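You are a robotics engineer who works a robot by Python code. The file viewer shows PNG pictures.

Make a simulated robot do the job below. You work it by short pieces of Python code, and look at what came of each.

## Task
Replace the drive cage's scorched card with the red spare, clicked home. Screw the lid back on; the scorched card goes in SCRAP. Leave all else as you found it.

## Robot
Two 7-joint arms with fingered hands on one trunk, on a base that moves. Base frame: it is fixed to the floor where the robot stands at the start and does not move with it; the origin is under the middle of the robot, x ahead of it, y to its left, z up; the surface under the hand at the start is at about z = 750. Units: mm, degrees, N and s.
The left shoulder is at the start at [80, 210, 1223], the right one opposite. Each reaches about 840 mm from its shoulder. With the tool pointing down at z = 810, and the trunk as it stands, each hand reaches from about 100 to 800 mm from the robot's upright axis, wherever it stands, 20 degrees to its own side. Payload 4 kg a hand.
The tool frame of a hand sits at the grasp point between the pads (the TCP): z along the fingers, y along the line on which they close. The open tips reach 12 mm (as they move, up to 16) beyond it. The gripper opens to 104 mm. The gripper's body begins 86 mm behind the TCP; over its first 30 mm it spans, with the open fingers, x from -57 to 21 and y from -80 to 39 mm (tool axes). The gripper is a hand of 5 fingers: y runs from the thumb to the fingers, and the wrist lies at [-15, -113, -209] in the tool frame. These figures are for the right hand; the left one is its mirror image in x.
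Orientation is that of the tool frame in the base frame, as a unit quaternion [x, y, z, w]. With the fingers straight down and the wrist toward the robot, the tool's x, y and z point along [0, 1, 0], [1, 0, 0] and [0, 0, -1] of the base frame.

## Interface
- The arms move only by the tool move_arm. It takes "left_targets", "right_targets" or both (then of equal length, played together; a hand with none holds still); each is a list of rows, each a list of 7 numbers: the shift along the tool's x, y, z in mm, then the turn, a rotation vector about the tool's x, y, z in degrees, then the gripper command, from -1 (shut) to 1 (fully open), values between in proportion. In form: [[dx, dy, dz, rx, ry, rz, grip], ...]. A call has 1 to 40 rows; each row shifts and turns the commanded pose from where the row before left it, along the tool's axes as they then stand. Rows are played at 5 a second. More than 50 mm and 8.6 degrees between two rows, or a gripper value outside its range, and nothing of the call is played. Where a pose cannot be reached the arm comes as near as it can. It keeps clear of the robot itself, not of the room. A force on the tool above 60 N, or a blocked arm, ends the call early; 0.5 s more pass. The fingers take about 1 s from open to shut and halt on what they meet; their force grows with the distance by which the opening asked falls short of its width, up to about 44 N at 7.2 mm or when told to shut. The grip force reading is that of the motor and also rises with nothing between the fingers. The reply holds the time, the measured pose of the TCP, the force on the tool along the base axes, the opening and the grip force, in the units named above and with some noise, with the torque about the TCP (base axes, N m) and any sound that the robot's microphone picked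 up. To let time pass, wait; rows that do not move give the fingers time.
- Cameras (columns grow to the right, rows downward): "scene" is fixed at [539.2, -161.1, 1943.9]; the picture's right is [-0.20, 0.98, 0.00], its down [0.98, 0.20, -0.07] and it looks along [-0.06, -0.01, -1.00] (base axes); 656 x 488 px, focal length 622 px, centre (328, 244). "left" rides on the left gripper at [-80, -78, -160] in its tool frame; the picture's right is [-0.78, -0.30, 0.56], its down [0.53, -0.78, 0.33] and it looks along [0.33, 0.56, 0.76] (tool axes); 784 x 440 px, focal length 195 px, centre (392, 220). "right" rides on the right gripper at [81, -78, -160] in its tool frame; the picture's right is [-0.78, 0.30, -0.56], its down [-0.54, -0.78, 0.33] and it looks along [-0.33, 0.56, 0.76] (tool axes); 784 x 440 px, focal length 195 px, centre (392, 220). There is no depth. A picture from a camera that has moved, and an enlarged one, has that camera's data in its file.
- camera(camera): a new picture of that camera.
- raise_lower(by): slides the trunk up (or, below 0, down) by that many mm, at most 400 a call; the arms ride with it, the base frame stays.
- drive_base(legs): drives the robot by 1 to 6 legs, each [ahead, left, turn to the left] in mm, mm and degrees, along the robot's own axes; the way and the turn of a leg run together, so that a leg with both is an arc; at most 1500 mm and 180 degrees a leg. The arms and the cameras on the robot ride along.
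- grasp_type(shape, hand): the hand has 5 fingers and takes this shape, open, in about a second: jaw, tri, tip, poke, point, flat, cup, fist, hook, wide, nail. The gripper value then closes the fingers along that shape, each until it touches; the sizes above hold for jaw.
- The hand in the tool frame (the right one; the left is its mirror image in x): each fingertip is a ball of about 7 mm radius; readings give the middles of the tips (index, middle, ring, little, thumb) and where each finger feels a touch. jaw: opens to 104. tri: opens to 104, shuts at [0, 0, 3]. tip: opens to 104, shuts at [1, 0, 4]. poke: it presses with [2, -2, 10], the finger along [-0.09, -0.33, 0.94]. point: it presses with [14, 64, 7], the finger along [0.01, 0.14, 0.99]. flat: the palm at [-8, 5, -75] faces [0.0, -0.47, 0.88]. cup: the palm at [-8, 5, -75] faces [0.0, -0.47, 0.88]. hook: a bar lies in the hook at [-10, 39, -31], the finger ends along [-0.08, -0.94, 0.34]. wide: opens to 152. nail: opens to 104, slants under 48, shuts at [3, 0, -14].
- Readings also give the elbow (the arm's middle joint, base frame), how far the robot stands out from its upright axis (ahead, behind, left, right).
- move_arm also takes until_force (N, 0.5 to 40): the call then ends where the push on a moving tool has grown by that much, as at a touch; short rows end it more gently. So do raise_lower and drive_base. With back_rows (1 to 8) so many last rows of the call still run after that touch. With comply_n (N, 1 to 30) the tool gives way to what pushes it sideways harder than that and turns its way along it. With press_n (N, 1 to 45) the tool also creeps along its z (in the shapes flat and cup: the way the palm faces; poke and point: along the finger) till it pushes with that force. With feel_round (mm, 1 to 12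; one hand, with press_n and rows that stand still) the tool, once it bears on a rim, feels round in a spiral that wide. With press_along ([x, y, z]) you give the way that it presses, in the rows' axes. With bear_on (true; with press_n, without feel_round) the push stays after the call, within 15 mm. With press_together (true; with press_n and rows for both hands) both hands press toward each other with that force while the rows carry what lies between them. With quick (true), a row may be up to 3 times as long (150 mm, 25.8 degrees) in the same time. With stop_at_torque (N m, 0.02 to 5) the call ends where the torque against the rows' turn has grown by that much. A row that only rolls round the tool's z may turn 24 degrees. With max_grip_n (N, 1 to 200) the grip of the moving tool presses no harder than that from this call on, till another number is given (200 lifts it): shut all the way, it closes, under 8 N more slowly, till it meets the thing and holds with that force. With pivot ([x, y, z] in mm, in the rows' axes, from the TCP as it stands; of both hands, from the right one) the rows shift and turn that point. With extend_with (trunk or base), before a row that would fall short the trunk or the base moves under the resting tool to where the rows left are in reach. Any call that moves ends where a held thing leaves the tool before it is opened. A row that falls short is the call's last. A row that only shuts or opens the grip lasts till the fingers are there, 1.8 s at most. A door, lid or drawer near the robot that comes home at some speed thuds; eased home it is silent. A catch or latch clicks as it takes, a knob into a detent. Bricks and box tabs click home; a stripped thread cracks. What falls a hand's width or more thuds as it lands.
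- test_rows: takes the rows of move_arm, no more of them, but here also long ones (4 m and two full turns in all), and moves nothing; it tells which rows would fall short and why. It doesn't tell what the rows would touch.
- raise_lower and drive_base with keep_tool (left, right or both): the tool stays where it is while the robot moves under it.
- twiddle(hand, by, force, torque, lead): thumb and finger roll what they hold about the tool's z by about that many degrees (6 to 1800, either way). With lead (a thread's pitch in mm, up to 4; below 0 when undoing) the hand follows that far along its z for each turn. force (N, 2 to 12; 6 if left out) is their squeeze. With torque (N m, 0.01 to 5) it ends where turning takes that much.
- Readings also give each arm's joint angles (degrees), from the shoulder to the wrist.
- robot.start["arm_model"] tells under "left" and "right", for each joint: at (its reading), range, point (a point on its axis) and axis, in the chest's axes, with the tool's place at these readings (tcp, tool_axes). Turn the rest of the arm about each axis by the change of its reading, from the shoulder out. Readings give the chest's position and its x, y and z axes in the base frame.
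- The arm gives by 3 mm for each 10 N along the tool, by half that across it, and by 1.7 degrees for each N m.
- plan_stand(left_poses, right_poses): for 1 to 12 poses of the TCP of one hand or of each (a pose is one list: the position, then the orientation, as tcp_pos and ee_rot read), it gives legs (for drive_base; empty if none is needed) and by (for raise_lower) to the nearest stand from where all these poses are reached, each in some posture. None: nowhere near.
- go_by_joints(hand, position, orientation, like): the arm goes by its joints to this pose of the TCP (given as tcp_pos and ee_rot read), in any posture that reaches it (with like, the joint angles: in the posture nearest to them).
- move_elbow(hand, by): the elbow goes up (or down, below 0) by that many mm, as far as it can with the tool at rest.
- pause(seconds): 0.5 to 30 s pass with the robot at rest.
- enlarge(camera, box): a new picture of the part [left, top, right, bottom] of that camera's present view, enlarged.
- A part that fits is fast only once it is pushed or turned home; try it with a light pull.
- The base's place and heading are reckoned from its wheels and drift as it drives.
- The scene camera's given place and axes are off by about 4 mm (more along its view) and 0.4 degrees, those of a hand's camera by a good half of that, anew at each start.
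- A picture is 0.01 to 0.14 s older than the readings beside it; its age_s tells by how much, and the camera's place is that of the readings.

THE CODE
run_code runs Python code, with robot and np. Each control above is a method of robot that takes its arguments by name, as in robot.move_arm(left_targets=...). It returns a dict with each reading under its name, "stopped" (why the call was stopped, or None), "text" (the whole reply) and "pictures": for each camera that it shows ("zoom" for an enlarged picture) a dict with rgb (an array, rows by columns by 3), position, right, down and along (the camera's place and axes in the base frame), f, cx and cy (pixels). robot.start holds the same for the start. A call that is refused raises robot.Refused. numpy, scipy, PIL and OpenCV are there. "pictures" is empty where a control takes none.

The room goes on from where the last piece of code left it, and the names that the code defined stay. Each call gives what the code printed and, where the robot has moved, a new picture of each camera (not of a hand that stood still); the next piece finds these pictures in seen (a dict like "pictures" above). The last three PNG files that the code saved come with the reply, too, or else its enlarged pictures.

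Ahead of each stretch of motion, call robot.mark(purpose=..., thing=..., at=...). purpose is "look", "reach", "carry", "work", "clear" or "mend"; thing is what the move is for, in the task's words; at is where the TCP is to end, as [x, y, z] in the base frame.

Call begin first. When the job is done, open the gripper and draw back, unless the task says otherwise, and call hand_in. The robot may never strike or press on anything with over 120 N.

Request:
begin()

```text
The code runs in /workdir/runs/start0.
time: 0.0
left_tcp_pos: [472.3, 225.7, 993.8]
left_ee_rot: [0.708, 0.707, 0.0, -0.001]
left_wrist_force: [0.5, 0.6, -0.1]
left_ft_torque: [-0.01, 0.02, 0.0]
left_opening: 103.7
left_gripper_force: 0.0
left_shape: jaw
left_fingertips: [[-5.9, 58.1, 3.6], [11.1, 58.9, 4.2], [27.7, 59.3, 0.2], [42.4, 57.5, -18.4], [-0.2, -58.6, 1.8]]
left_joint angles: [6.2, 27.6, -0.1, 117.0, 3.9, -107.7, -3.7]
left_elbow: [200.1, 223.4, 948.4]
right_tcp_pos: [421.3, -181.4, 999.4]
right_ee_rot: [0.707, 0.707, 0.0, 0.0]
right_wrist_force: [-0.1, -0.3, 0.0]
right_ft_torque: [0.02, -0.03, 0.03]
right_opening: 103.6
right_gripper_force: 0.0
right_shape: jaw
right_fingertips: [[4.8, 58.2, 2.2], [-10.4, 59.3, 4.2], [-28.5, 59.0, 0.1], [-42.6, 57.3, -19.8], [0.2, -59.7, 2.4]]
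right_joint angles: [1.6, 22.4, -5.5, 128.0, -0.5, -113.3, 3.8]
right_elbow: [176.3, -214.5, 939.0]
trunk travel left (down, up): [-598.0, 242.0]
robot x, y, heading: [-1.3, 1.1, 0.1]
stands out: [549.0, 270.0, 287.0, 276.0]
chest position: [2.7, -0.1, 1222.5]
chest axes: [[1.0, 0.0, -0.0022], [0.0, 1.0, -0.0001], [0.0022, 0.0001, 1.0]]
at 0 s; pictures: scene, right, left
```

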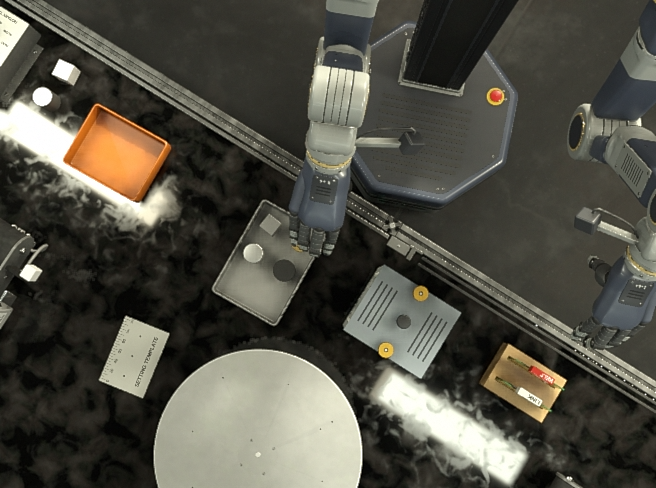

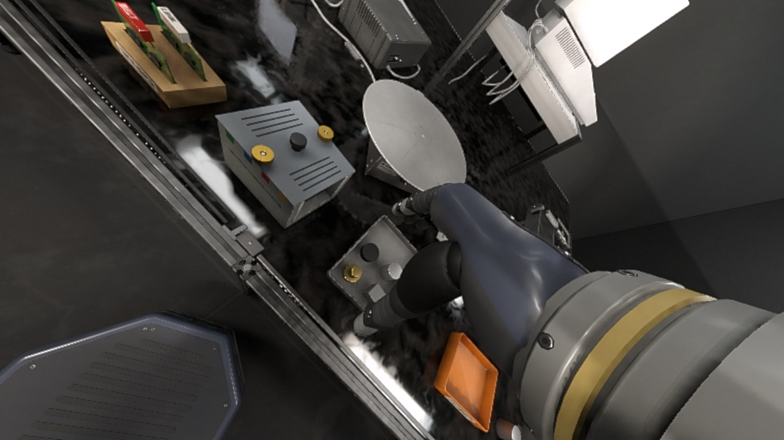

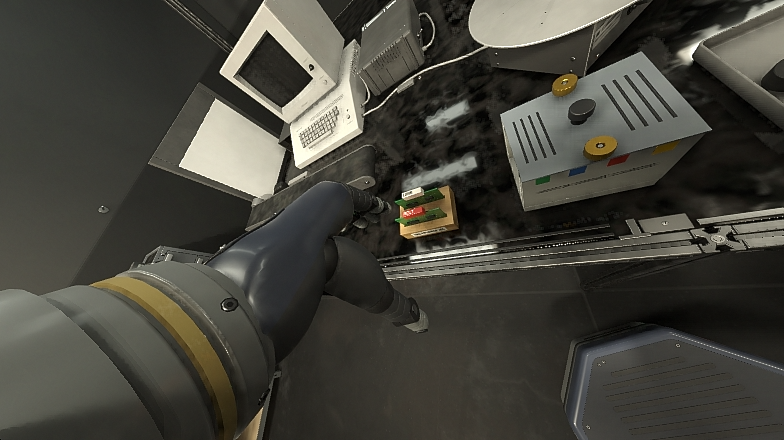

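```python
import numpy as np
from PIL import Image
print(robot.start.keys())
print(robot.start['arm_model'])
for k,v in robot.start['pictures'].items():
    print(k,{a:b for a,b in v.items() if a!='rgb'})
def zoom(cam,box,name):
    r=robot.enlarge(camera=cam,box=box)
    p=r['pictures']['zoom']
    Image.fromarray(p['rgb']).save(name)
    print(name,p['rgb'].shape,{a:b for a,b in p.items() if a!='rgb'})
    return p
z1=zoom('scene',[330,250,480,390],'z1.png')
z2=zoom('scene',[465,330,585,430],'z2.png')
z3=zoom('scene',[200,190,340,330],'z3.png')
```

```text
dict_keys(['stopped', 'text', 'time', 'left_tcp_pos', 'left_ee_rot', 'left_wrist_force', 'left_ft_torque', 'left_opening', 'left_gripper_force', 'left_shape', 'left_fingertips', 'left_joint angles', 'left_elbow', 'right_tcp_pos', 'right_ee_rot', 'right_wrist_force', 'right_ft_torque', 'right_opening', 'right_gripper_force', 'right_shape', 'right_fingertips', 'right_joint angles', 'right_elbow', 'trunk travel left (down, up)', 'robot x, y, heading', 'stands out', 'chest position', 'chest axes', 'pictures', 'arm_model'])
{'left': {'at': [6.18, 27.62, -0.11, 116.99, 3.88, -107.66, -3.65], 'range': [[-107.0, 107.0], [-66.0, 124.0], [-147.0, 147.0], [2.0, 147.0], [-164.0, 164.0], [-115.0, 115.0], [-172.0, 172.0]], 'point': [[77.2, 209.9, 70.3], [77.4, 209.9, 0.3], [119.0, 214.4, -79.4], [198.6, 223.0, -274.5], [237.5, 227.1, -184.6], [354.6, 239.5, -18.1], [396.9, 239.5, -73.8]], 'axis': [[-0.0022, -0.0001, 1.0], [0.1077, -0.9942, 0.0001], [-0.4628, -0.05, 0.885], [0.106, -0.9944, -0.0007], [-0.5742, -0.0606, -0.8165], [0.0508, -0.998, 0.0384], [-0.6044, -0.0002, 0.7967]], 'slides': [False, False, False, False, False, False, False], 'tcp': [468.8, 224.5, -226.9], 'tool_axes': [[-0.0001, 1.0, 0.0001], [1.0, 0.0001, 0.0033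], [0.0033, 0.0002, -1.0]]}, 'right': {'at': [1.6, 22.38, -5.5, 128.03, -0.49, -113.34, 3.83], 'range': [[-107.0, 107.0], [-66.0, 124.0], [-147.0, 147.0], [2.0, 147.0], [-164.0, 164.0], [-115.0, 115.0], [-172.0, 172.0]], 'point': [[77.2, -210.1, 70.2], [77.4, -210.1, 0.2], [111.8, -211.1, -82.9], [173.7, -214.7, -284.5], [203.4, -209.4, -191.2], [303.5, -196.9, -13.9], [345.8, -196.9, -69.7]], 'axis': [[0.0022, 0.0001, -1.0], [-0.0279, -0.9996, -0.0001], [0.3826, -0.0105, -0.9238], [0.0607, -0.9975, 0.0365], [0.4905, 0.0617, 0.8693], [0.0533, -0.9977, 0.0408], [0.6044, -0.0003, -0.7967]], 'slides': [False, False, False, False, False, False, False], 'tcp': [417.6, -181.9, -222.8], 'tool_axes': [[0.0, 1.0, -0.0004], [1.0, 0.0, 0.0032], [0.0032, -0.0004, -1.0]]}}
scene {'position': array([ 539.2, -161.1, 1943.9]), 'right': array([-0.2025,  0.9793,  0.    ]), 'down': array([ 0.9772,  0.2021, -0.0652]), 'along': array([-0.0639, -0.0132, -0.9979]), 'f': 622.5, 'cx': 328.0, 'cy': 244.0, 'age_s': 0.07}
right {'position': array([ 345. , -100.7, 1157.9]), 'right': array([ 0.2977, -0.7752,  0.5572]), 'down': array([-0.7768, -0.5359, -0.3306]), 'along': array([ 0.5549, -0.3344, -0.7618]), 'f': 195.3, 'cx': 392.0, 'cy': 220.0, 'age_s': 0.03}
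left {'position': array([ 396.6,  143.1, 1153.4]), 'right': array([-0.2968, -0.7762, -0.5563]), 'down': array([-0.7766,  0.5352, -0.3324]), 'along': array([ 0.5558,  0.3333, -0.7616]), 'f': 195.3, 'cx': 392.0, 'cy': 220.0, 'age_s': 0.034}
z1.png (488, 656, 3) {'position': array([ 539.2, -161.1, 1943.9]), 'right': array([-0.2025,  0.9793,  0.    ]), 'down': array([ 0.9772,  0.2021, -0.0652]), 'along': array([-0.0639, -0.0132, -0.9979]), 'f': 2170.0, 'cx': 59.6, 'cy': -20.9, 'age_s': 0.07}
z2.png (488, 656, 3) {'position': array([ 539.2, -161.1, 1943.9]), 'right': array([-0.2025,  0.9793,  0.    ]), 'down': array([ 0.9772,  0.2021, -0.0652]), 'along': array([-0.0639, -0.0132, -0.9979]), 'f': 3038.0, 'cx': -633.4, 'cy': -419.7, 'age_s': 0.07}
z3.png (488, 656, 3) {'position': array([ 539.2, -161.1, 1943.9]), 'right': array([-0.2025,  0.9793,  0.    ]), 'down': array([ 0.9772,  0.2021, -0.0652]), 'along': array([-0.0639, -0.0132, -0.9979]), 'f': 2170.0, 'cx': 530.2, 'cy': 188.2, 'age_s': 0.07}
at 0 s; pictures: z1.png, z2.png, z3.png
```

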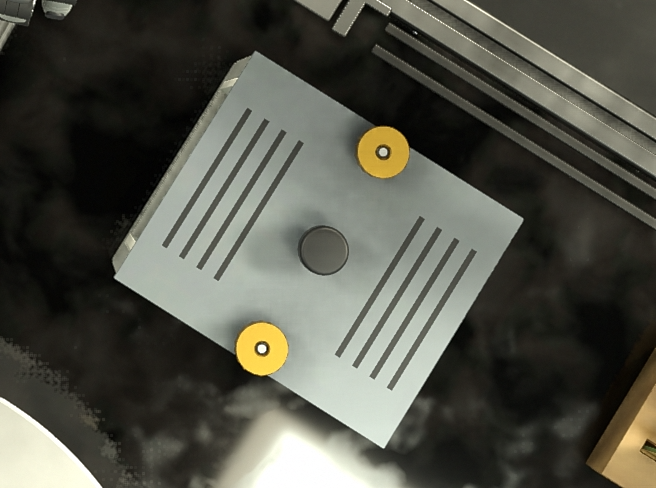

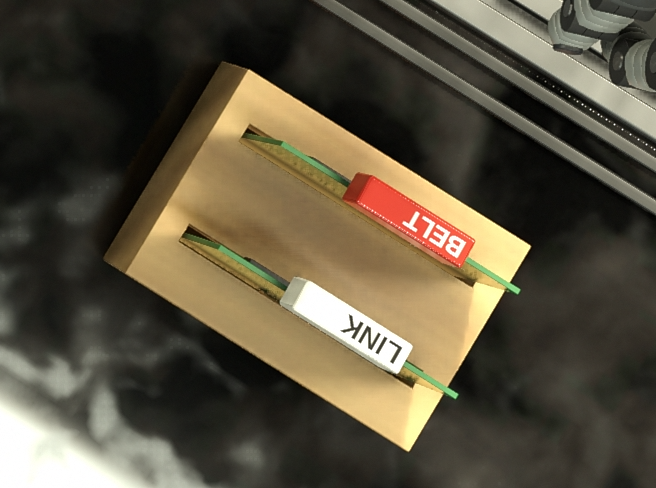

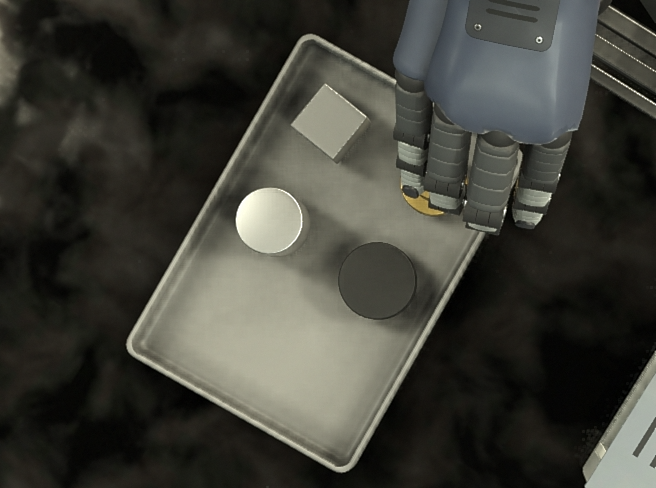

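```python
z4=zoom('left',[490,40,730,230],'z4.png')
z5=zoom('right',[200,80,380,240],'z5.png')
z6=zoom('right',[410,310,540,440],'z6.png')
```

```text
z4.png (440, 784, 3) {'position': array([ 396.6,  143.1, 1153.4]), 'right': array([-0.2968, -0.7762, -0.5563]), 'down': array([-0.7766,  0.5352, -0.3324]), 'along': array([ 0.5558,  0.3333, -0.7616]), 'f': 452.2, 'cx': -112.8, 'cy': 416.8, 'age_s': 0.034}
z5.png (440, 784, 3) {'position': array([ 345. , -100.7, 1157.9]), 'right': array([ 0.2977, -0.7752,  0.5572]), 'down': array([-0.7768, -0.5359, -0.3306]), 'along': array([ 0.5549, -0.3344, -0.7618]), 'f': 537.0, 'cx': 672.5, 'cy': 385.0, 'age_s': 0.03}
z6.png (440, 784, 3) {'position': array([ 345. , -100.7, 1157.9]), 'right': array([ 0.2977, -0.7752,  0.5572]), 'down': array([-0.7768, -0.5359, -0.3306]), 'along': array([ 0.5549, -0.3344, -0.7618]), 'f': 660.9, 'cx': 111.1, 'cy': -304.6, 'age_s': 0.03}
at 0 s; pictures: z4.png, z5.png, z6.png
```

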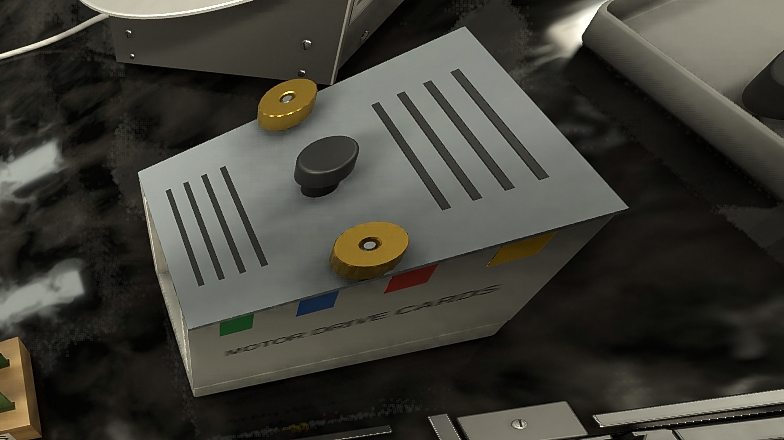

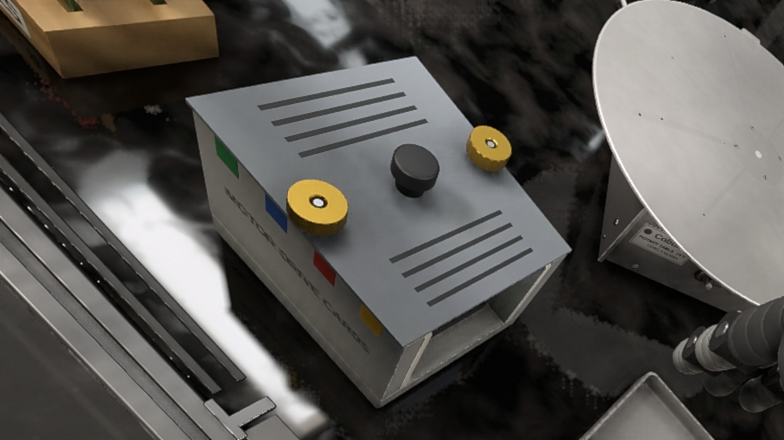

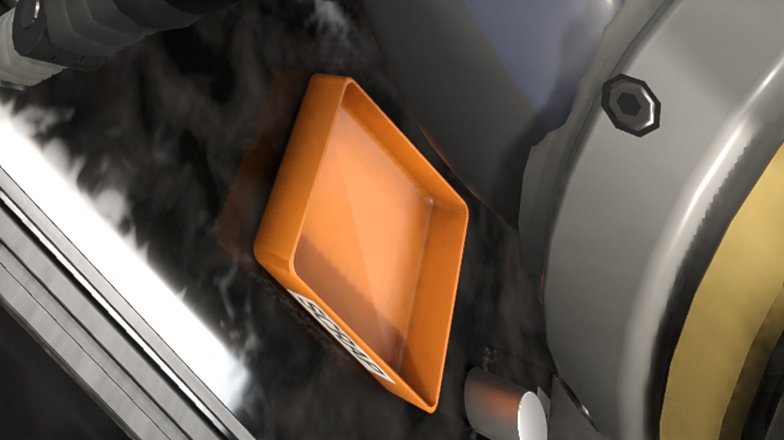

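```python
z7=zoom('scene',[0,20,200,220],'z7.png')
z8=zoom('left',[380,170,480,250],'z8.png')
z9=zoom('right',[80,0,250,120],'z9.png')
```

```text
z7.png (488, 656, 3) {'position': array([ 539.2, -161.1, 1943.9]), 'right': array([-0.2025,  0.9793,  0.    ]), 'down': array([ 0.9772,  0.2021, -0.0652]), 'along': array([-0.0639, -0.0132, -0.9979]), 'f': 1519.0, 'cx': 800.3, 'cy': 546.6, 'age_s': 0.07}
z8.png (440, 784, 3) {'position': array([ 396.6,  143.1, 1153.4]), 'right': array([-0.2968, -0.7762, -0.5563]), 'down': array([-0.7766,  0.5352, -0.3324]), 'along': array([ 0.5558,  0.3333, -0.7616]), 'f': 1074.0, 'cx': 183.0, 'cy': 275.0, 'age_s': 0.034}
z9.png (440, 784, 3) {'position': array([ 345. , -100.7, 1157.9]), 'right': array([ 0.2977, -0.7752,  0.5572]), 'down': array([-0.7768, -0.5359, -0.3306]), 'along': array([ 0.5549, -0.3344, -0.7618]), 'f': 716.0, 'cx': 1224.3, 'cy': 806.7, 'age_s': 0.03}
at 0 s; pictures: z7.png, z8.png, z9.png
```

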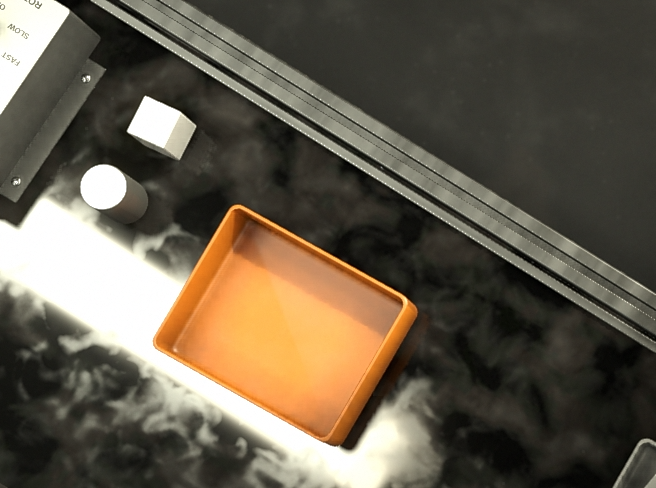

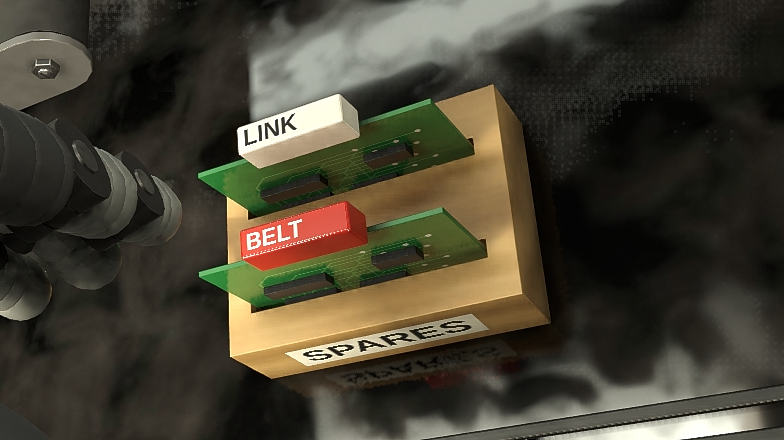

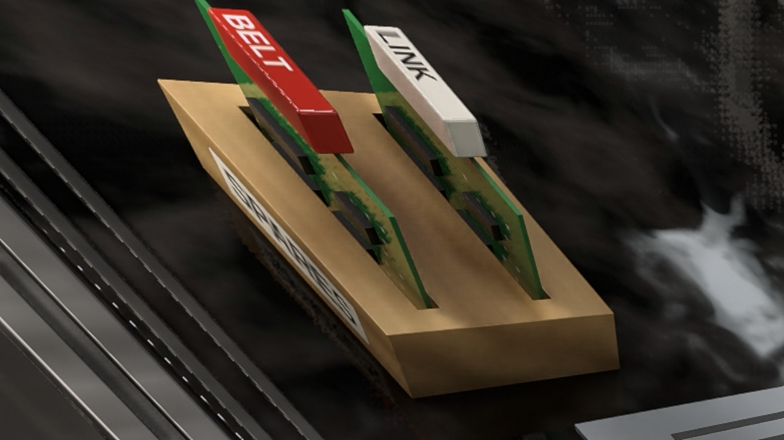

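```python
from scipy.spatial.transform import Rotation as Rot
np.set_printoptions(precision=1,suppress=True)
def ray(p,uv):
    d=np.array(p['along'])+np.array(p['right'])*(uv[0]-p['cx'])/p['f']+np.array(p['down'])*(uv[1]-p['cy'])/p['f']
    return np.array(p['position'],float),d/np.linalg.norm(d)
def tri(*obs):
    A=np.zeros((3,3));b=np.zeros(3);rs=[]
    for p,uv in obs:
        o,d=ray(p,uv);M=np.eye(3)-np.outer(d,d);A+=M;b+=M@o;rs.append((o,M))
    x=np.linalg.solve(A,b)
    return x,np.array([np.linalg.norm(M@(x-o)) for o,M in rs])
def onz(p,uv,z):
    o,d=ray(p,uv);return o+d*(z-o[2])/d[2]
def proj(p,X):
    v=np.array(X,float)-np.array(p['position']);z=v@np.array(p['along'])
    return np.array([p['cx']+p['f']*(v@np.array(p['right']))/z,p['cy']+p['f']*(v@np.array(p['down']))/z])
pts={'A':((255,52),(628,208),(403,345)),'B':((523,218),(190,329),(186,99)),'C':((385,447),(139,173),(416,57)),'D':((115,276),(465,27),(571,250)),
'n1':((383,152),(370,244),(318,202)),'n2':((262,348),(287,98),(491,144)),'knob':((323.5,250),(327,158),(415,162))}
P={}
for k,(a,b,c) in pts.items():
    P[k],e=tri((z1,a),(z4,b),(z5,c));print(k,P[k],e, tri((z4,b),(z5,c)))
for a,b in ['AB','BC','CD','DA']:
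    v=P[b]-P[a];print(a,b,np.linalg.norm(v),np.degrees(np.arctan2(v[1],v[0])))
print('n',np.linalg.norm(P['n1']-P['n2']),np.degrees(np.arctan2(*(P['n2']-P['n1'])[[1,0]])))
print('base',tri((z4,(497,335)),(z5,(378,407))),tri((z4,(195,396)),(z5,(213,219))))
# red handle top corners
for a,b,c in [((371,176),(347,202),(316,90)),((475,240),(240,230),(247,10)),((461,265),(244,255),(210,10))]:
    print(tri((z2,a),(z8,b),(z9,c)))
```

```text
A [479.9 -74.9 868.9] [6.5 4.8 3.2] (array([474.8, -74.4, 874.3]), array([0.5, 0.5]))
B [534.1  70.3 868.6] [5.9 5.1 4.2] (array([526.9,  68.2, 876.2]), array([1.2, 1.2]))
C [658.3  24.4 868.4] [5.4 6.  3.1] (array([647.4,  23. , 876.7]), array([0.2, 0.2]))
D [ 603.2 -121.5  868.6] [5.7 5.4 2. ] (array([ 595.3, -119.9,  875. ]), array([0.1, 0.1]))
n1 [516.2  -5.7 884.6] [6.1 4.9 3.9] (array([510. ,  -6.1, 890.7]), array([1.1, 1.1]))
n2 [621.8 -45.2 884. ] [5.4 5.5 2.9] (array([612.7, -44.7, 891. ]), array([0.3, 0.3]))
knob [568.7 -25.1 889.6] [5.7 5.5 3.5] (array([560.4, -24.6, 896.9]), array([0.3, 0.3]))
A B 155.00993691942654 69.56226026967255
B C 132.48302566638415 -20.29310854340856
C D 155.97907474562598 -110.71556458970235
D A 131.72781232075363 159.28697516418455
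n 112.80676196691437 -20.53074779756759
base (array([476.6, -75.5, 761.9]), array([0.2, 0.2])) (array([529.5,  68.2, 769.8]), array([0., 0.]))
(array([601.9, 213. , 854.7]), array([4.1, 5.1, 3.3]))
(array([619.3, 253.6, 849. ]), array([4.7, 5.1, 2.5]))
(array([623.4, 262.7, 833.6]), array([7.4, 5.8, 9.9]))
at 0 s; pictures: none, as the robot has not moved
```

```python
import cv2
TH=-20.4
U=np.array([np.cos(np.radians(TH)),np.sin(np.radians(TH)),0]);V=np.array([-U[1],U[0],0]);Z=np.array([0,0,1.])
def b2w(u,v,z): return u*U+v*V+z*Z
def w2b(X): X=np.array(X,float);return np.array([X@U,X@V,X[2]])
def rect(p,z,ur,vr,s,name,step=50):
    us=np.arange(ur[1],ur[0],-1/s);vs=np.arange(vr[1],vr[0],-1/s)
    vv,uu=np.meshgrid(vs,us)
    X=uu[...,None]*U+vv[...,None]*V+z*Z-np.array(p['position'])
    d=X@np.array(p['along'])
    mx=(p['cx']+p['f']*(X@np.array(p['right']))/d-0.5).astype('f4');my=(p['cy']+p['f']*(X@np.array(p['down']))/d-0.5).astype('f4')
    im=cv2.remap(np.ascontiguousarray(p['rgb']),mx,my,cv2.INTER_CUBIC)
    if step:
      for u in range(int(np.ceil(ur[0]/step)*step),int(ur[1]),step):
        y=int(round((ur[1]-u)*s));cv2.line(im,(0,y),(12,y),(0,255,255),1);cv2.putText(im,str(u),(14,y+4),0,0.35,(0,255,255),1)
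        for v in range(int(np.ceil(vr[0]/step)*step),int(vr[1]),step):
            cv2.circle(im,(int(round((vr[1]-v)*s)),y),1,(0,255,255),-1)
      for v in range(int(np.ceil(vr[0]/step)*step),int(vr[1]),step):
        x=int(round((vr[1]-v)*s));cv2.putText(im,str(v),(x-12,12),0,0.35,(0,255,255),1)
    Image.fromarray(im).save(name);return im
rect(robot.start['pictures']['scene'],755,(300,1000),(-620,620),1,'r.png')
def quat(yaw):
    c,s=np.cos(np.radians(yaw)),np.sin(np.radians(yaw))
    return Rot.from_matrix(np.array([[-s,c,0],[c,s,0],[0,0,-1]]).T).as_quat()
for k in P: print(k,w2b(P[k]))
def pose(p,yaw): return [float(x) for x in list(p)+list(quat(yaw))]
for h,p,y in [('left',(610,235,850),-20),('left',(555,-42,860),-110),('left',(555,-42,980),-110),('right',(555,-42,860),70),('right',(610,235,850),-20),('right',(610,235,850),70),('left',(555,-42,860),70),('right',(380,-600,800),-20),('right',(380,-600,800),70),('right',(613,-45,885),20),('left',(613,-45,885),-40)]:
    r=robot.plan_stand(**{h+'_poses':[pose(p,y)]});print(h,p,y,r['text'])
```

```text
A [476.   97.1 868.9]
B [476.1 252.1 868.6]
C [608.5 252.3 868.4]
D [607.7  96.4 868.6]
n1 [485.8 174.6 884.6]
n2 [598.6 174.4 884. ]
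knob [541.8 174.7 889.6]
left (610, 235, 850) -20 legs: []
by: 0.0
left (555, -42, 860) -110 legs: [[75.0, 0.0, 0.0]]
by: -100.0
left (555, -42, 980) -110 legs: [[75.0, 0.0, 0.0]]
by: 0.0
right (555, -42, 860) 70 legs: []
by: 0.0
right (610, 235, 850) -20 legs: [[150.0, 150.0, 0.0]]
by: 0.0
right (610, 235, 850) 70 legs: [[75.0, 75.0, 0.0], [0.0, 0.0, 15.0]]
by: 0.0
left (555, -42, 860) 70 legs: [[75.0, -75.0, 0.0]]
by: 0.0
right (380, -600, 800) -20 legs: []
by: 0.0
right (380, -600, 800) 70 legs: [[75.0, -150.0, 0.0]]
by: 0.0
right (613, -45, 885) 20 legs: []
by: 0.0
left (613, -45, 885) -40 legs: [[75.0, 0.0, 0.0]]
by: 0.0
at 0 s; pictures: scene, r.png
```

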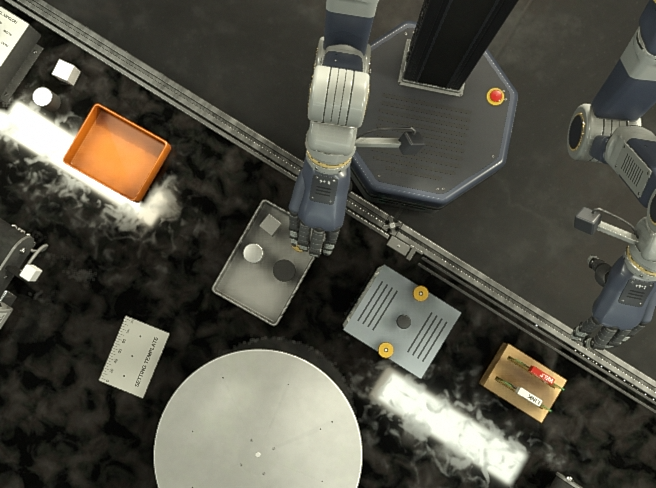

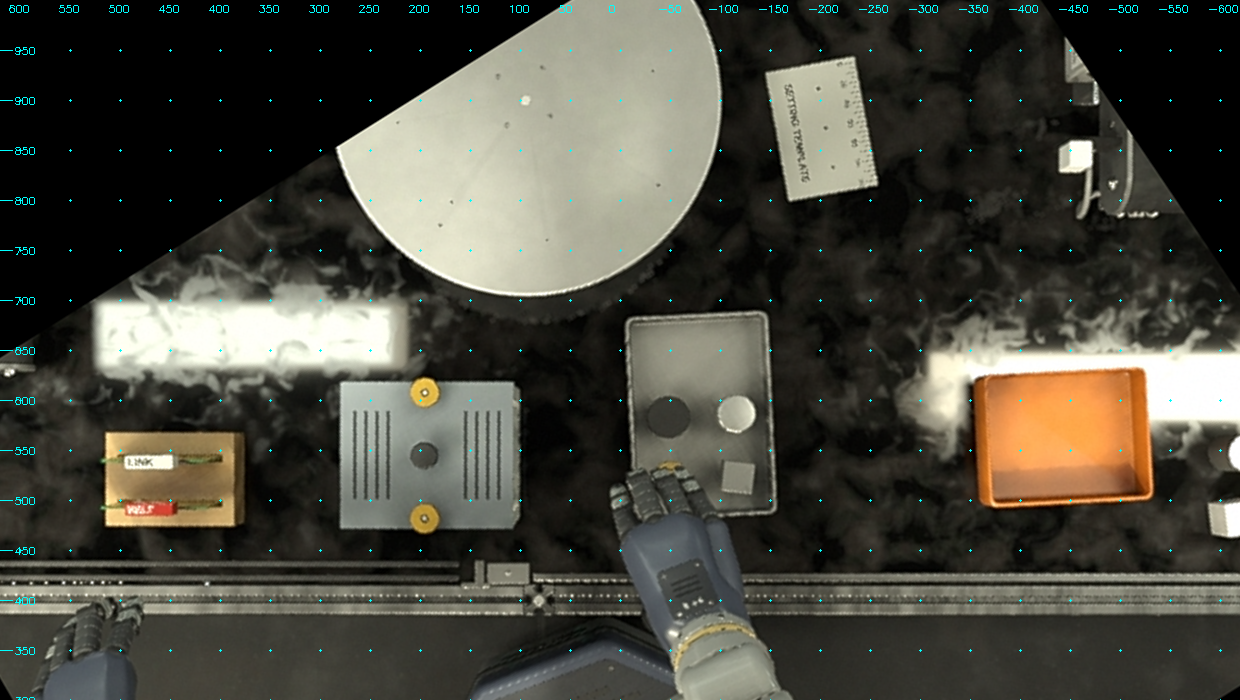

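```python
from scipy.optimize import least_squares
AM=robot.start['arm_model']
def fk(h,q,full=False):
    m=AM[h];R=np.eye(3);t=np.zeros(3);pts=[]
    for i in range(7):
        a=np.array(m['axis'][i]);a=a/np.linalg.norm(a);p=np.array(m['point'][i])
        pts.append(R@p+t)
        Ri=Rot.from_rotvec(a*np.radians(q[i]-m['at'][i])).as_matrix()
        t=t+R@(p-Ri@p);R=R@Ri
    T=R@np.array(m['tcp'])+t;A=R@np.array(m['tool_axes']).T
    return (T,A,pts) if full else (T,A)
def Rdown(yaw):
    return Rot.from_quat(quat(yaw)).as_matrix()
def ik(h,p,R,stand=(0,0,0),chest=1222.5,q0=None,n=6,mar=4):
    Rz=Rot.from_euler('z',stand[2],degrees=True).as_matrix()
    pc=Rz.T@(np.array(p,float)-np.array([stand[0]+2.7,stand[1],chest]));Rc=Rz.T@R
    rg=np.array(AM[h]['range']);lo=rg[:,0]+mar;hi=rg[:,1]-mar
    best=None;rng=np.random.default_rng(0)
    for k in range(n):
        s=np.clip(np.array(AM[h]['at'] if q0 is None else q0)+(rng.normal(size=7)*35 if k else 0),lo+.1,hi-.1)
        def f(q):
            T,A=fk(h,q);return np.r_[T-pc,200*Rot.from_matrix(A@Rc.T).as_rotvec(),0.002*(q-s)]
        r=least_squares(f,s,bounds=(lo,hi),max_nfev=60);e=np.linalg.norm(r.fun[:6])
        if best is None or e<best[0]:best=(e,r.x)
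        if e<0.5:break
    return best
tasks=[('left',(607,235,850),-20),('left',(548,-42,855),-110),('left',(548,-42,975),-110),('left',(548,-42,855),70),('left',(548,-42,975),70),('right',(548,-42,855),70),('right',(548,-42,975),70),('right',(607,235,850),-20),('right',(375,-605,800),0),('right',(613,-45,885),20),('right',(417,-427,775),-20)]
for st in [(0,0,0),(75,0,0),(60,-40,0),(110,100,0),(110,100,-20)]:
    print(st,w2b([st[0],st[1],0]))
    for h,p,y in tasks:
        e,q=ik(h,p,Rdown(y),st,n=3);print('  ',h,p,y,round(e,1),q.round(0))
```

```text
(0, 0, 0) [0. 0. 0.]
   left (607, 235, 850) -20 0.0 [  9.  33.   1.  72.  18. -73. -31.]
   left (548, -42, 855) -110 0.0 [-10.  58. -21.  32.  55. -89. -90.]
   left (548, -42, 975) -110 0.0 [  -9.   65.  -19.   43.   56. -101.  -78.]
   left (548, -42, 855) 70 0.0 [ -39.   58.   -6.   31.  -29. -102.  108.]
   left (548, -42, 975) 70 0.0 [ -47.   66.   19.   42.  -57. -111.   91.]
   right (548, -42, 855) 70 0.0 [ -2.  36.  -8.  68.  37. -85. -57.]
   right (548, -42, 975) 70 0.0 [  -5.   47.   -3.   76.   35. -101.  -48.]
   right (607, 235, 850) -20 35.6 [-45.  74. -94.   6.  52. -59.  86.]
   right (375, -605, 800) 0 0.0 [ 49.  37.  32.  61.  17. -85. -77.]
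   right (613, -45, 885) 20 0.0 [ -9.  38.  -9.  71.   7. -72.  -2.]
   right (417, -427, 775) -20 0.0 [ 25.   4.  16.  94.  13. -64. -24.]
(75, 0, 0) [70.3 26.1  0. ]
   left (607, 235, 850) -20 0.0 [ 11.  20.   2.  90.  19. -79. -31.]
   left (548, -42, 855) -110 0.0 [-10.  42. -16.  61.  48. -96. -80.]
   left (548, -42, 975) -110 0.0 [ -11.   52.  -14.   69.   52. -109.  -67.]
   left (548, -42, 855) 70 0.0 [ -51.   45.    9.   54.  -43. -111.  103.]
   left (548, -42, 975) 70 0.0 [ -66.   61.   41.   63.  -78. -111.   83.]
   right (548, -42, 855) 70 0.0 [ 10.  25. -25.  88.  40. -86. -49.]
   right (548, -42, 975) 70 0.0 [  -3.   37.   -8.   95.   38. -106.  -41.]
   right (607, 235, 850) -20 3.8 [-52.  72. -49.   6.  10. -70.  88.]
   right (375, -605, 800) 0 0.0 [ 55.  32.  33.  68.  20. -92. -83.]
   right (613, -45, 885) 20 0.0 [ -9.  26. -12.  90.   5. -79.   2.]
   right (417, -427, 775) -20 0.0 [ 27.  -7.  23. 103.  21. -65. -32.]
(60, -40, 0) [ 70.2 -16.6   0. ]
   left (607, 235, 850) -20 0.0 [ 15.  25.   4.  84.  21. -80. -37.]
   left (548, -42, 855) -110 0.0 [ -5.  42. -17.  60.  49. -99. -84.]
   left (548, -42, 975) -110 0.0 [  -4.   52.  -17.   68.   56. -111.  -71.]
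   left (548, -42, 855) 70 0.0 [ -44.   41.    5.   60.  -40. -111.   99.]
   left (548, -42, 975) 70 0.0 [ -61.   57.   38.   68.  -74. -111.   77.]
   right (548, -42, 855) 70 0.0 [ -6.  27. -11.  82.  34. -85. -48.]
   right (548, -42, 975) 70 0.0 [  -7.   40.  -10.   90.   36. -102.  -38.]
   right (607, 235, 850) -20 31.2 [-51.  74. -89.   6.  47. -64.  91.]
   right (375, -605, 800) 0 0.0 [ 44.  27.  41.  77.  19. -93. -81.]
   right (613, -45, 885) 20 0.0 [-14.  31. -13.  83.   3. -77.   7.]
   right (417, -427, 775) -20 0.0 [ 21. -11.  18. 106.  16. -61. -22.]
(110, 100, 0) [ 68.2 132.1   0. ]
   left (607, 235, 850) -20 0.0 [  1.  13.  -5. 100.  10. -77. -14.]
   left (548, -42, 855) -110 0.0 [-24.  44. -15.  58.  46. -88. -71.]
   left (548, -42, 975) -110 0.0 [ -22.   54.  -17.   66.   51. -101.  -58.]
   left (548, -42, 855) 70 0.0 [ -57.   59.    2.   30.  -33. -110.  120.]
   left (548, -42, 975) 70 0.0 [ -71.   72.   49.   41.  -83. -111.  101.]
   right (548, -42, 855) 70 0.0 [ 21.  17. -17.  96.  41. -98. -63.]
   right (548, -42, 975) 70 0.0 [  26.   34.  -24.  104.   53. -111.  -44.]
   right (607, 235, 850) -20 0.0 [-41.  43. -19.  58. -23. -90.  74.]
   right (375, -605, 800) 0 0.0 [ 71.  52.  36.  36.   9. -85. -95.]
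   right (613, -45, 885) 20 0.0 [  3.  17.  -6. 102.  12. -83. -14.]
   right (417, -427, 775) -20 0.0 [ 43.   8.  29.  90.  25. -75. -54.]
(110, 100, -20) [ 68.2 132.1   0. ]
   left (607, 235, 850) -20 0.0 [ 15.   0.   9. 113.  14. -79. -22.]
   left (548, -42, 855) -110 0.0 [ -6.  29.  -9.  80.  40. -96. -67.]
   left (548, -42, 975) -110 0.0 [  -6.   41.   -8.   88.   45. -111.  -54.]
   left (548, -42, 855) 70 0.0 [ -60.   47.   41.   59.  -65. -111.  107.]
   left (548, -42, 975) 70 0.0 [ -68.   66.   58.   67.  -93. -111.   91.]
   right (548, -42, 855) 70 0.0 [  0.  31. -24.  78.  46. -90. -60.]
   right (548, -42, 975) 70 0.0 [  -1.   44.  -22.   86.   52. -104.  -47.]
   right (607, 235, 850) -20 0.0 [-55.  60. -37.  32.  -5. -78.  79.]
   right (375, -605, 800) 0 0.0 [ 46.  51.  22.  35.  20. -79. -85.]
   right (613, -45, 885) 20 0.0 [-14.  31. -13.  84.  14. -77. -10.]
   right (417, -427, 775) -20 0.0 [ 23.  12.  15.  85.  20. -69. -41.]
at 0 s; pictures: none, as the robot has not moved
```

```python
from scipy.spatial.transform import Slerp
ST=dict(robot.start)
GR={'left':1.0,'right':1.0}
def upd(r):
    for k,v in r.items():
        if k not in('pictures','text'): ST[k]=v
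    return r
def cur(h): return np.array(ST[h+'_tcp_pos'],float),Rot.from_quat(ST[h+'_ee_rot']).as_matrix()
def yawof(R): return np.degrees(np.arctan2(R[1,1],R[0,1]))
def g_of(op): return float(np.clip(op/52.-1,-1,1))
def rows_from(poses,p0,R0):
    rows=[];p,R=np.array(p0,float),R0
    for (p1,R1,g) in poses:
        rows.append([float(x) for x in list(R.T@(np.array(p1)-p))+list(np.degrees(Rot.from_matrix(R.T@R1).as_rotvec()))+[g]]);p,R=np.array(p1,float),R1
    return rows
def test(h,wps):
    p,R=cur(h)
    r=robot.test_rows(**{h+'_targets':rows_from([(a,b,1.0) for a,b in wps],p,R)});print(r['text'])
test('left',[((607,235,960),Rdown(-20)),((607,235,850),Rdown(-20)),((607,235,975),Rdown(-20)),((548,-42,975),Rdown(-110)),((548,-42,850),Rdown(-110))])
test('left',[((607,235,960),Rdown(-20)),((607,235,850),Rdown(-20)),((607,235,975),Rdown(-20)),((548,-42,975),Rdown(70)),((548,-42,850),Rdown(70))])
test('right',[((510,-6,930),Rdown(20)),((510,-6,880),Rdown(20)),((613,-45,885),Rdown(20)),((560,-160,760),Rdown(20)),((560,-160,960),Rdown(20)),((548,-42,975),Rdown(70)),((548,-42,850),Rdown(70)),((548,-42,975),Rdown(70)),((375,-605,900),Rdown(0)),((375,-605,790),Rdown(0))])
for k in ['left_tcp_pos','left_ee_rot','right_tcp_pos','right_ee_rot']: print(repr(ST[k]))
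```

```text
every row is in reach
left fingertips at the last pose, as now bent (base frame): [[523.0, -96.0, 848.0], [539.0, -102.0, 847.0], [554.0, -109.0, 851.0], [569.0, -111.0, 870.0], [568.0, 12.0, 849.0]]
left hand would fall short: row 5 (row 5: the arm would meet the other arm; short by 8.0 mm and 0.0 degrees; the last pose is in reach with the trunk moved by -100.0 mm; with extend_with the robot looks for a place from which the rows are in reach)
left fingertips at the last pose, as now bent (base frame): [[574.0, 9.0, 848.0], [558.0, 16.0, 847.0], [542.0, 23.0, 851.0], [527.0, 25.0, 870.0], [528.0, -99.0, 849.0]]
every row is in reach
right fingertips at the last pose, as now bent (base frame): [[433.0, -600.0, 787.0], [434.0, -617.0, 786.0], [434.0, -634.0, 790.0], [432.0, -649.0, 809.0], [316.0, -606.0, 788.0]]
[472.3, 225.7, 993.8]
[0.708, 0.707, 0.0, -0.001]
[421.3, -181.4, 999.4]
[0.707, 0.707, 0.0, 0.0]
at 0 s; pictures: scene
```

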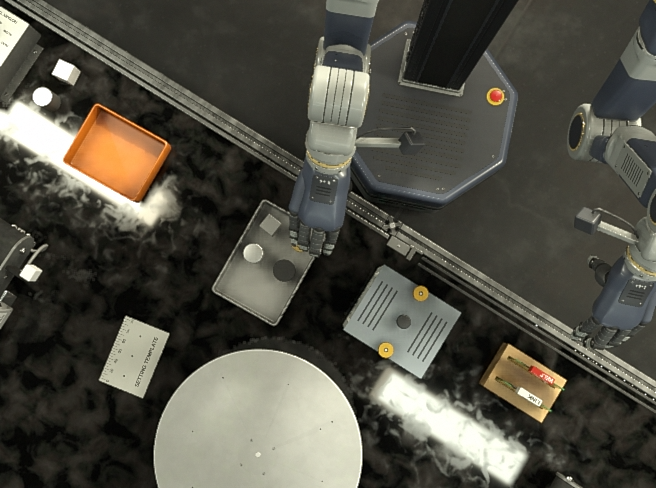

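```python
a1=zoom('left',[530,65,660,175],'a1.png')
a2=zoom('right',[235,105,355,178],'a2.png')
a3=zoom('scene',[363,281,445,363],'a3.png')
```

```text
a1.png (440, 784, 3) {'position': array([ 396.6,  143.1, 1153.4]), 'right': array([-0.3, -0.8, -0.6]), 'down': array([-0.8,  0.5, -0.3]), 'along': array([ 0.6,  0.3, -0.8]), 'f': 781.1, 'cx': -420.0, 'cy': 620.0, 'age_s': 0.034}
a2.png (440, 784, 3) {'position': array([ 345. , -100.7, 1157.9]), 'right': array([ 0.3, -0.8,  0.6]), 'down': array([-0.8, -0.5, -0.3]), 'along': array([ 0.6, -0.3, -0.8]), 'f': 1177.0, 'cx': 976.7, 'cy': 693.2, 'age_s': 0.03}
a3.png (488, 656, 3) {'position': array([ 539.2, -161.1, 1943.9]), 'right': array([-0.2,  1. ,  0. ]), 'down': array([ 1. ,  0.2, -0.1]), 'along': array([-0.1, -0. , -1. ]), 'f': 3704.9, 'cx': -124.3, 'cy': -220.2, 'age_s': 0.07}
at 0 s; pictures: a1.png, a2.png, a3.png
```

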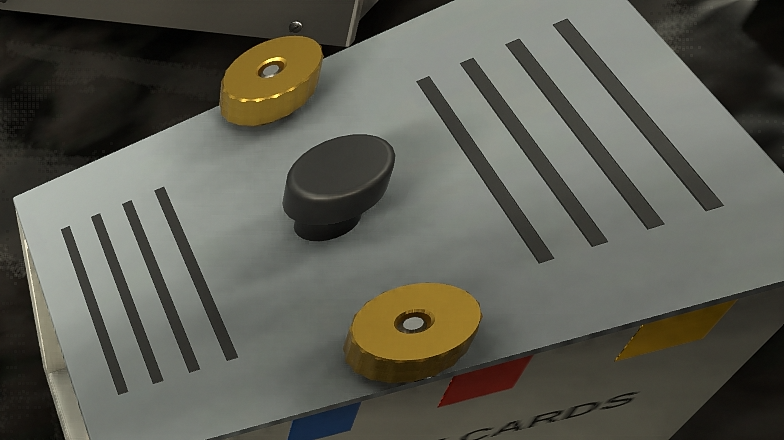

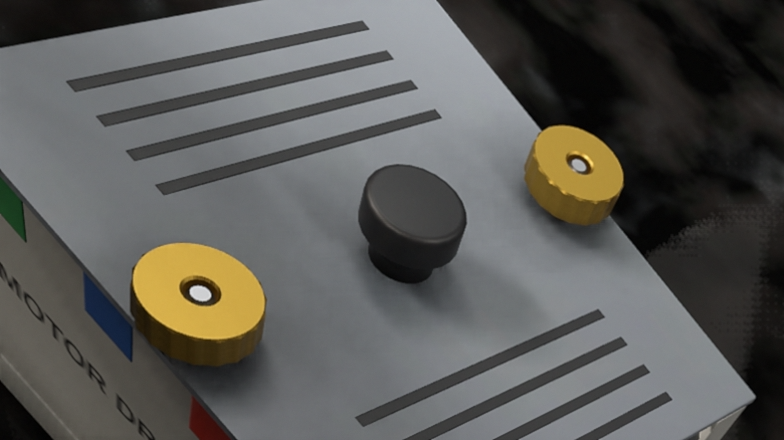

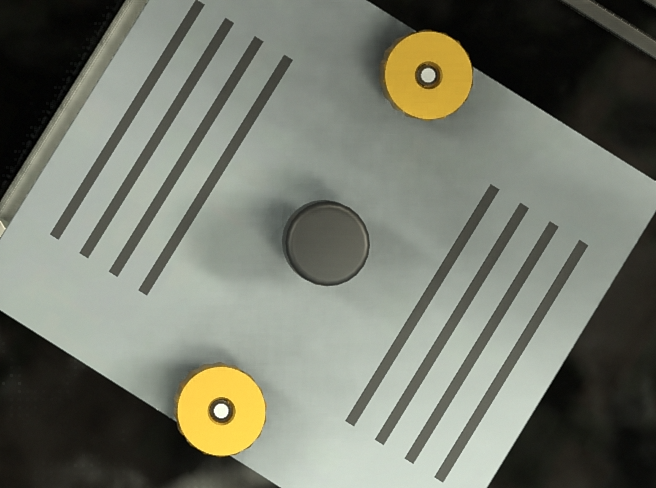

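```python
OBS=[]  # (cam, pic, point id, uv, sigma px)
def add(cam,p,sig=1.5,**kw):
    for k,uv in kw.items(): OBS.append((cam,p,k,np.array(uv,float),sig))
for k,(a,b,c) in pts.items():
    if k in 'ABCD':
        add('scene',z1,1.2,**{k:a});add('left',z4,1.2,**{k:b});add('right',z5,1.2,**{k:c})
add('scene',a3,1,n1=(428,75.5),n2=(221.5,411),s1=(290,58),s2=(143,293),s3=(495,187),s4=(350,423))
add('left',a1,1,n1=(413.5,324),n2=(270,71),s1=(546,261),s2=(423,78),s3=(232,359),s4=(160,188))
add('right',a2,1,n1=(201,294),n2=(579,165),s1=(360,421),s2=(601,314),s3=(160,189),s4=(438,114))
CAL={c:np.zeros(6) for c in('scene','left','right')}
def corr(cam,p,c=None,extra=None):
    c=CAL[cam] if c is None else c
    if extra is not None:c=c+extra
    Rm=np.array([p['right'],p['down'],p['along']],float).T
    q=dict(p);q['position']=np.array(p['position'])+Rm@c[:3]
    R2=Rm@Rot.from_rotvec(np.radians(c[3:])).as_matrix();q['right'],q['down'],q['along']=R2.T
    return q
EXTRA=[]
def bundle(verbose=True):
    ids=sorted({o[2] for o in OBS});cams=['scene','left','right']
    key=lambda o:(o[0],)+tuple(np.round(o[1]['position'],2))
    views=sorted({key(o) for o in OBS if o[0]!='scene'})
    X0=[]
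    for i in ids:
        ob=[(corr(o[0],o[1]),o[3]) for o in OBS if o[2]==i]
        X0.append(P[i] if i in P else tri(*ob)[0])
    x0=np.r_[np.concatenate([CAL[c] for c in cams]),np.zeros(6*len(views)),np.ravel(X0)]
    def f(x):
        C={c:x[6*i:6*i+6] for i,c in enumerate(cams)};E={v:x[18+6*i:24+6*i] for i,v in enumerate(views)}
        X=dict(zip(ids,x[18+6*len(views):].reshape(-1,3)));r=[];cache={}
        for o in OBS:
            if id(o[1]) not in cache: cache[id(o[1])]=corr(o[0],o[1],C[o[0]],E.get(key(o)))
            r+=list((proj(cache[id(o[1])],X[o[2]])-o[3])/o[4])
        r+=list(C['scene']/[4,4,8,.4,.4,.4])
        for c in('left','right'):r+=list(C[c]/[2.2,2.2,3,.23,.23,.23])
        for v in views:r+=list(E[v]/[.35,.35,.35,.08,.08,.08])
        for e in EXTRA:r+=list(np.atleast_1d(e(X)))
        return np.array(r)
    s=least_squares(f,x0,loss='soft_l1',f_scale=2)
    for i,c in enumerate(cams):CAL[c]=s.x[6*i:6*i+6]
    cov=np.linalg.pinv(s.jac.T@s.jac);sd=np.sqrt(np.diag(cov))[18+6*len(views):].reshape(-1,3)
    for i,xx,d in zip(ids,s.x[18+6*len(views):].reshape(-1,3),sd):
        P[i]=xx
        if verbose is True or (verbose and i in verbose):print(i,xx,'bench',w2b(xx),'sd',d)
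    rr=s.fun[:2*len(OBS)].reshape(-1,2)
    print('rms',np.sqrt((rr**2).mean()).round(2),'bad',[(o[0],o[2],list(r.round(1))) for o,r in zip(OBS,rr) if np.abs(r).max()>2.5]);print({c:CAL[c].round(2).tolist() for c in cams})
EXTRA.append(lambda X:(np.array([X[k][2] for k in ['A','B','C','D','s1','s2','s3','s4']])-np.mean([X[k][2] for k in 'ABCD']))/0.3)
bundle()
robot.mark(purpose='reach',thing='near lid nut',at=[float(x) for x in P['n1']])
r=upd(robot.grasp_type(shape='tip',hand='right'));print(r['text'])
```

```text
A [476.2 -76.3 872.4] bench [472.9  94.5 872.4] sd [2.3 2.  3.7]
B [529.6  67.7 872.5] bench [472.8 248.  872.5] sd [2.5 1.9 3.7]
C [652.   22.2 872.5] bench [603.4 248.1 872.5] sd [3.3 2.  3.7]
D [ 597.8 -122.1  872.4] bench [602.9  93.9 872.4] sd [3.  2.2 3.7]
n1 [512.2  -7.6 886.9] bench [482.7 171.4 886.9] sd [2.4 1.8 3.6]
n2 [616.6 -46.6 887.1] bench [594.1 171.3 887.1] sd [3.  1.9 3.6]
s1 [515.1 -45.6 872.5] bench [498.7 136.8 872.5] sd [2.4 1.9 3.7]
s2 [589.2 -73.7 872.5] bench [578.  136.3 872.5] sd [2.9 2.  3.7]
s3 [539.4  19.5 872.5] bench [498.8 206.3 872.5] sd [2.6 1.8 3.7]
s4 [613.5  -8.6 872.6] bench [578.  205.8 872.6] sd [3.  1.9 3.7]
rms 0.36 bad []
{'scene': [0.18, -1.89, 2.67, 0.47, -0.06, 0.07], 'left': [-1.0, 0.77, -0.68, -0.11, 0.02, -0.16], 'right': [0.87, -0.17, 2.48, -0.1, 0.05, 0.15]}
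time: 0.9
left_tcp_pos: [472.3, 225.6, 994.3]
left_ee_rot: [0.708, 0.707, 0.0, -0.001]
left_wrist_force: [-0.7, 0.8, 0.2]
left_ft_torque: [-0.02, 0.01, -0.02]
left_opening: 103.7
left_gripper_force: 0.1
left_shape: jaw
left_fingertips: [[-5.9, 58.1, 3.6], [11.1, 58.9, 4.2], [27.7, 59.3, 0.2], [42.4, 57.5, -18.4], [-0.2, -58.6, 1.8]]
left_joint angles: [6.2, 27.8, -0.1, 116.9, 3.9, -107.8, -3.6]
left_elbow: [200.1, 223.4, 948.4]
right_tcp_pos: [421.3, -181.6, 999.3]
right_ee_rot: [0.707, 0.707, 0.0, 0.0]
right_wrist_force: [-0.8, -0.2, 0.9]
right_ft_torque: [0.02, 0.01, -0.02]
right_opening: 103.3
right_gripper_force: 0.1
right_shape: tip
right_fingertips: [[1.0, 57.8, 3.1], [-9.4, -3.3, -43.7], [-25.0, -8.3, -51.0], [-36.0, -8.6, -54.9], [0.2, -59.7, 2.4]]
right_joint angles: [1.6, 22.4, -5.5, 128.0, -0.5, -113.4, 3.8]
right_elbow: [176.3, -214.5, 939.0]
trunk travel left (down, up): [-598.0, 242.0]
robot x, y, heading: [-1.3, 1.1, 0.1]
stands out: [549.0, 270.0, 287.0, 276.0]
chest position: [2.7, -0.1, 1222.5]
chest axes: [[1.0, 0.0, -0.0021], [0.0, 1.0, -0.0001], [0.0021, 0.0001, 1.0]]
at 1 s; pictures: scene
```

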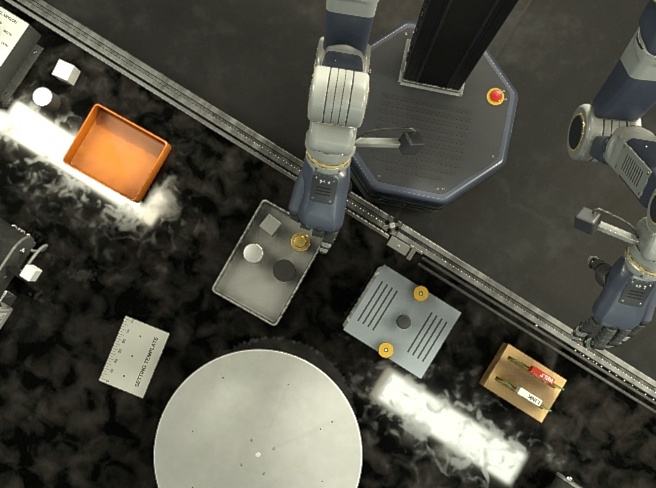

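```python
def path(p0,R0,g0,wps,vmax=40,wmax=7,blend=25,acc=14):
    """wps: list of (pos,R,grip). returns poses sampled on a blended, eased path"""
    ps=[np.array(p0,float)]+[np.array(w[0],float) for w in wps];Rs=[R0]+[w[1] for w in wps];gs=[g0]+[w[2] for w in wps]
    L=[max(np.linalg.norm(ps[i+1]-ps[i]),np.degrees(Rot.from_matrix(Rs[i].T@Rs[i+1]).magnitude())*vmax/wmax,1e-3) for i in range(len(wps))]
    S=np.r_[0,np.cumsum(L)];sl=Slerp(S,Rot.from_matrix(np.array(Rs)))
    def lin(s): return np.array([np.interp(s,S,[p[k] for p in ps]) for k in range(3)])
    def pos(s):
        for i in range(1,len(S)-1):
            b=min(blend,L[i-1]/2,L[i]/2)
            if abs(s-S[i])<b:
                t=(s-S[i]+b)/(2*b);return (1-t)**2*lin(S[i]-b)+2*t*(1-t)*ps[i]+t*t*lin(S[i]+b)
        return lin(s)
    n=1
    while True:
        v=np.array([min(vmax,acc*(i+0.7),acc*(n-i-0.3)) for i in range(n)])
        if v.sum()>=S[-1]:break
        n+=1
    ss=np.clip(np.cumsum(v)/v.sum()*S[-1],0,S[-1])
    return [(pos(s),sl(s).as_matrix(),float(np.interp(s,S,gs))) for s in ss]
def show(r,h):
    print('t',r['time'],'stopped',r['stopped'],'| pos',r[h+'_tcp_pos'],'b',w2b(r[h+'_tcp_pos']),'yaw %.1f'%yawof(cur(h)[1]),'z',cur(h)[1][:,2].round(3).tolist(),'F',r[h+'_wrist_force'],'T',r[h+'_ft_torque'],'open',r[h+'_opening'],'gf',r[h+'_gripper_force'])
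    known=('time','left_','right_','trunk travel','robot x','stands out','chest ')
    for l in r['text'].split('\n'):
        if not l.startswith(known) or 'touch' in l: print('   >',l)
def mv(h,wps,vmax=40,wmax=7,blend=25,acc=14,tail=0,**kw):
    p,R=cur(h);wps=[(w[0],w[1] if w[1] is not None else R,w[2] if w[2] is not None else GR[h]) for w in wps]
    poses=path(p,R,GR[h],wps,vmax,wmax,blend,acc);poses+=[poses[-1]]*tail
    rows=rows_from(poses,p,R);assert len(rows)<=40,len(rows)
    r=upd(robot.move_arm(**{h+'_targets':rows},**kw));GR[h]=rows[-1][6];show(r,h);return r
def mark(purpose,thing,at): robot.mark(purpose=purpose,thing=thing,at=[float(x) for x in at])
YN=30
mark('reach','near lid nut',P['n1']+[0,0,-1.5])
r=mv('right',[(P['n1']+[-8,-15,65],Rdown(YN),g_of(48)),(P['n1']+[0,0,28],Rdown(YN),g_of(46))])
print(r['right_fingertips'])
def zoomat(cam,X,name,half=45,pic=None):
    p=robot.camera(camera=cam)['pictures'][cam] if pic is None else pic
    c=proj(corr(cam,p),X);H,W=p['rgb'].shape[:2];hw=half*W/H
    x0=int(np.clip(c[0]-hw,0,W-2*hw));y0=int(np.clip(c[1]-half,0,H-2*half))
    z=robot.enlarge(camera=cam,box=[x0,y0,int(x0+2*hw),int(y0+2*half)])['pictures']['zoom']
    Image.fromarray(z['rgb']).save(name);return z
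b1=zoomat('right',P['n1']+[15,-8,10],'b1.png',62)
b2=zoomat('left',P['n1']+[10,0,15],'b2.png',50)
for k in ['n1','n2','A','D','s1','s2','s3','s4']:print(k,proj(corr('right',b1),P[k]),proj(corr('left',b2),P[k]))
```

```text
t 3.8 stopped None | pos [511.9, -7.2, 915.7] b [482.3 171.7 915.7] yaw 30.1 z [-0.002, 0.001, -1.0] F [0.6, -0.5, 0.3] T [0.02, 0.02, -0.01] open 44.7 gf 0.1
   > right joints allow a turn about the tool's z of: [180.0, -150.0]
[[-0.1, 29.5, 3.5], [-9.0, -3.8, -46.3], [-25.1, -7.3, -54.9], [-37.4, -8.2, -62.8], [0.5, -31.5, 3.4]]
n1 [331.2 233.1] [416.4 284.5]
n2 [565.3 173.5] [258.1   5.2]
A [344.  511.9] [907.4 211.4]
D [613.3 364.3] [ 598.1 -131.9]
s1 [377.6 335.3] [562.  214.5]
s2 [539.7 274.8] [426.5  14. ]
s3 [325.3 130.4] [216.8 323.1]
s4 [487.8 107.5] [136.7 135.4]
at 4 s; pictures: scene, right, b1.png, b2.png
```

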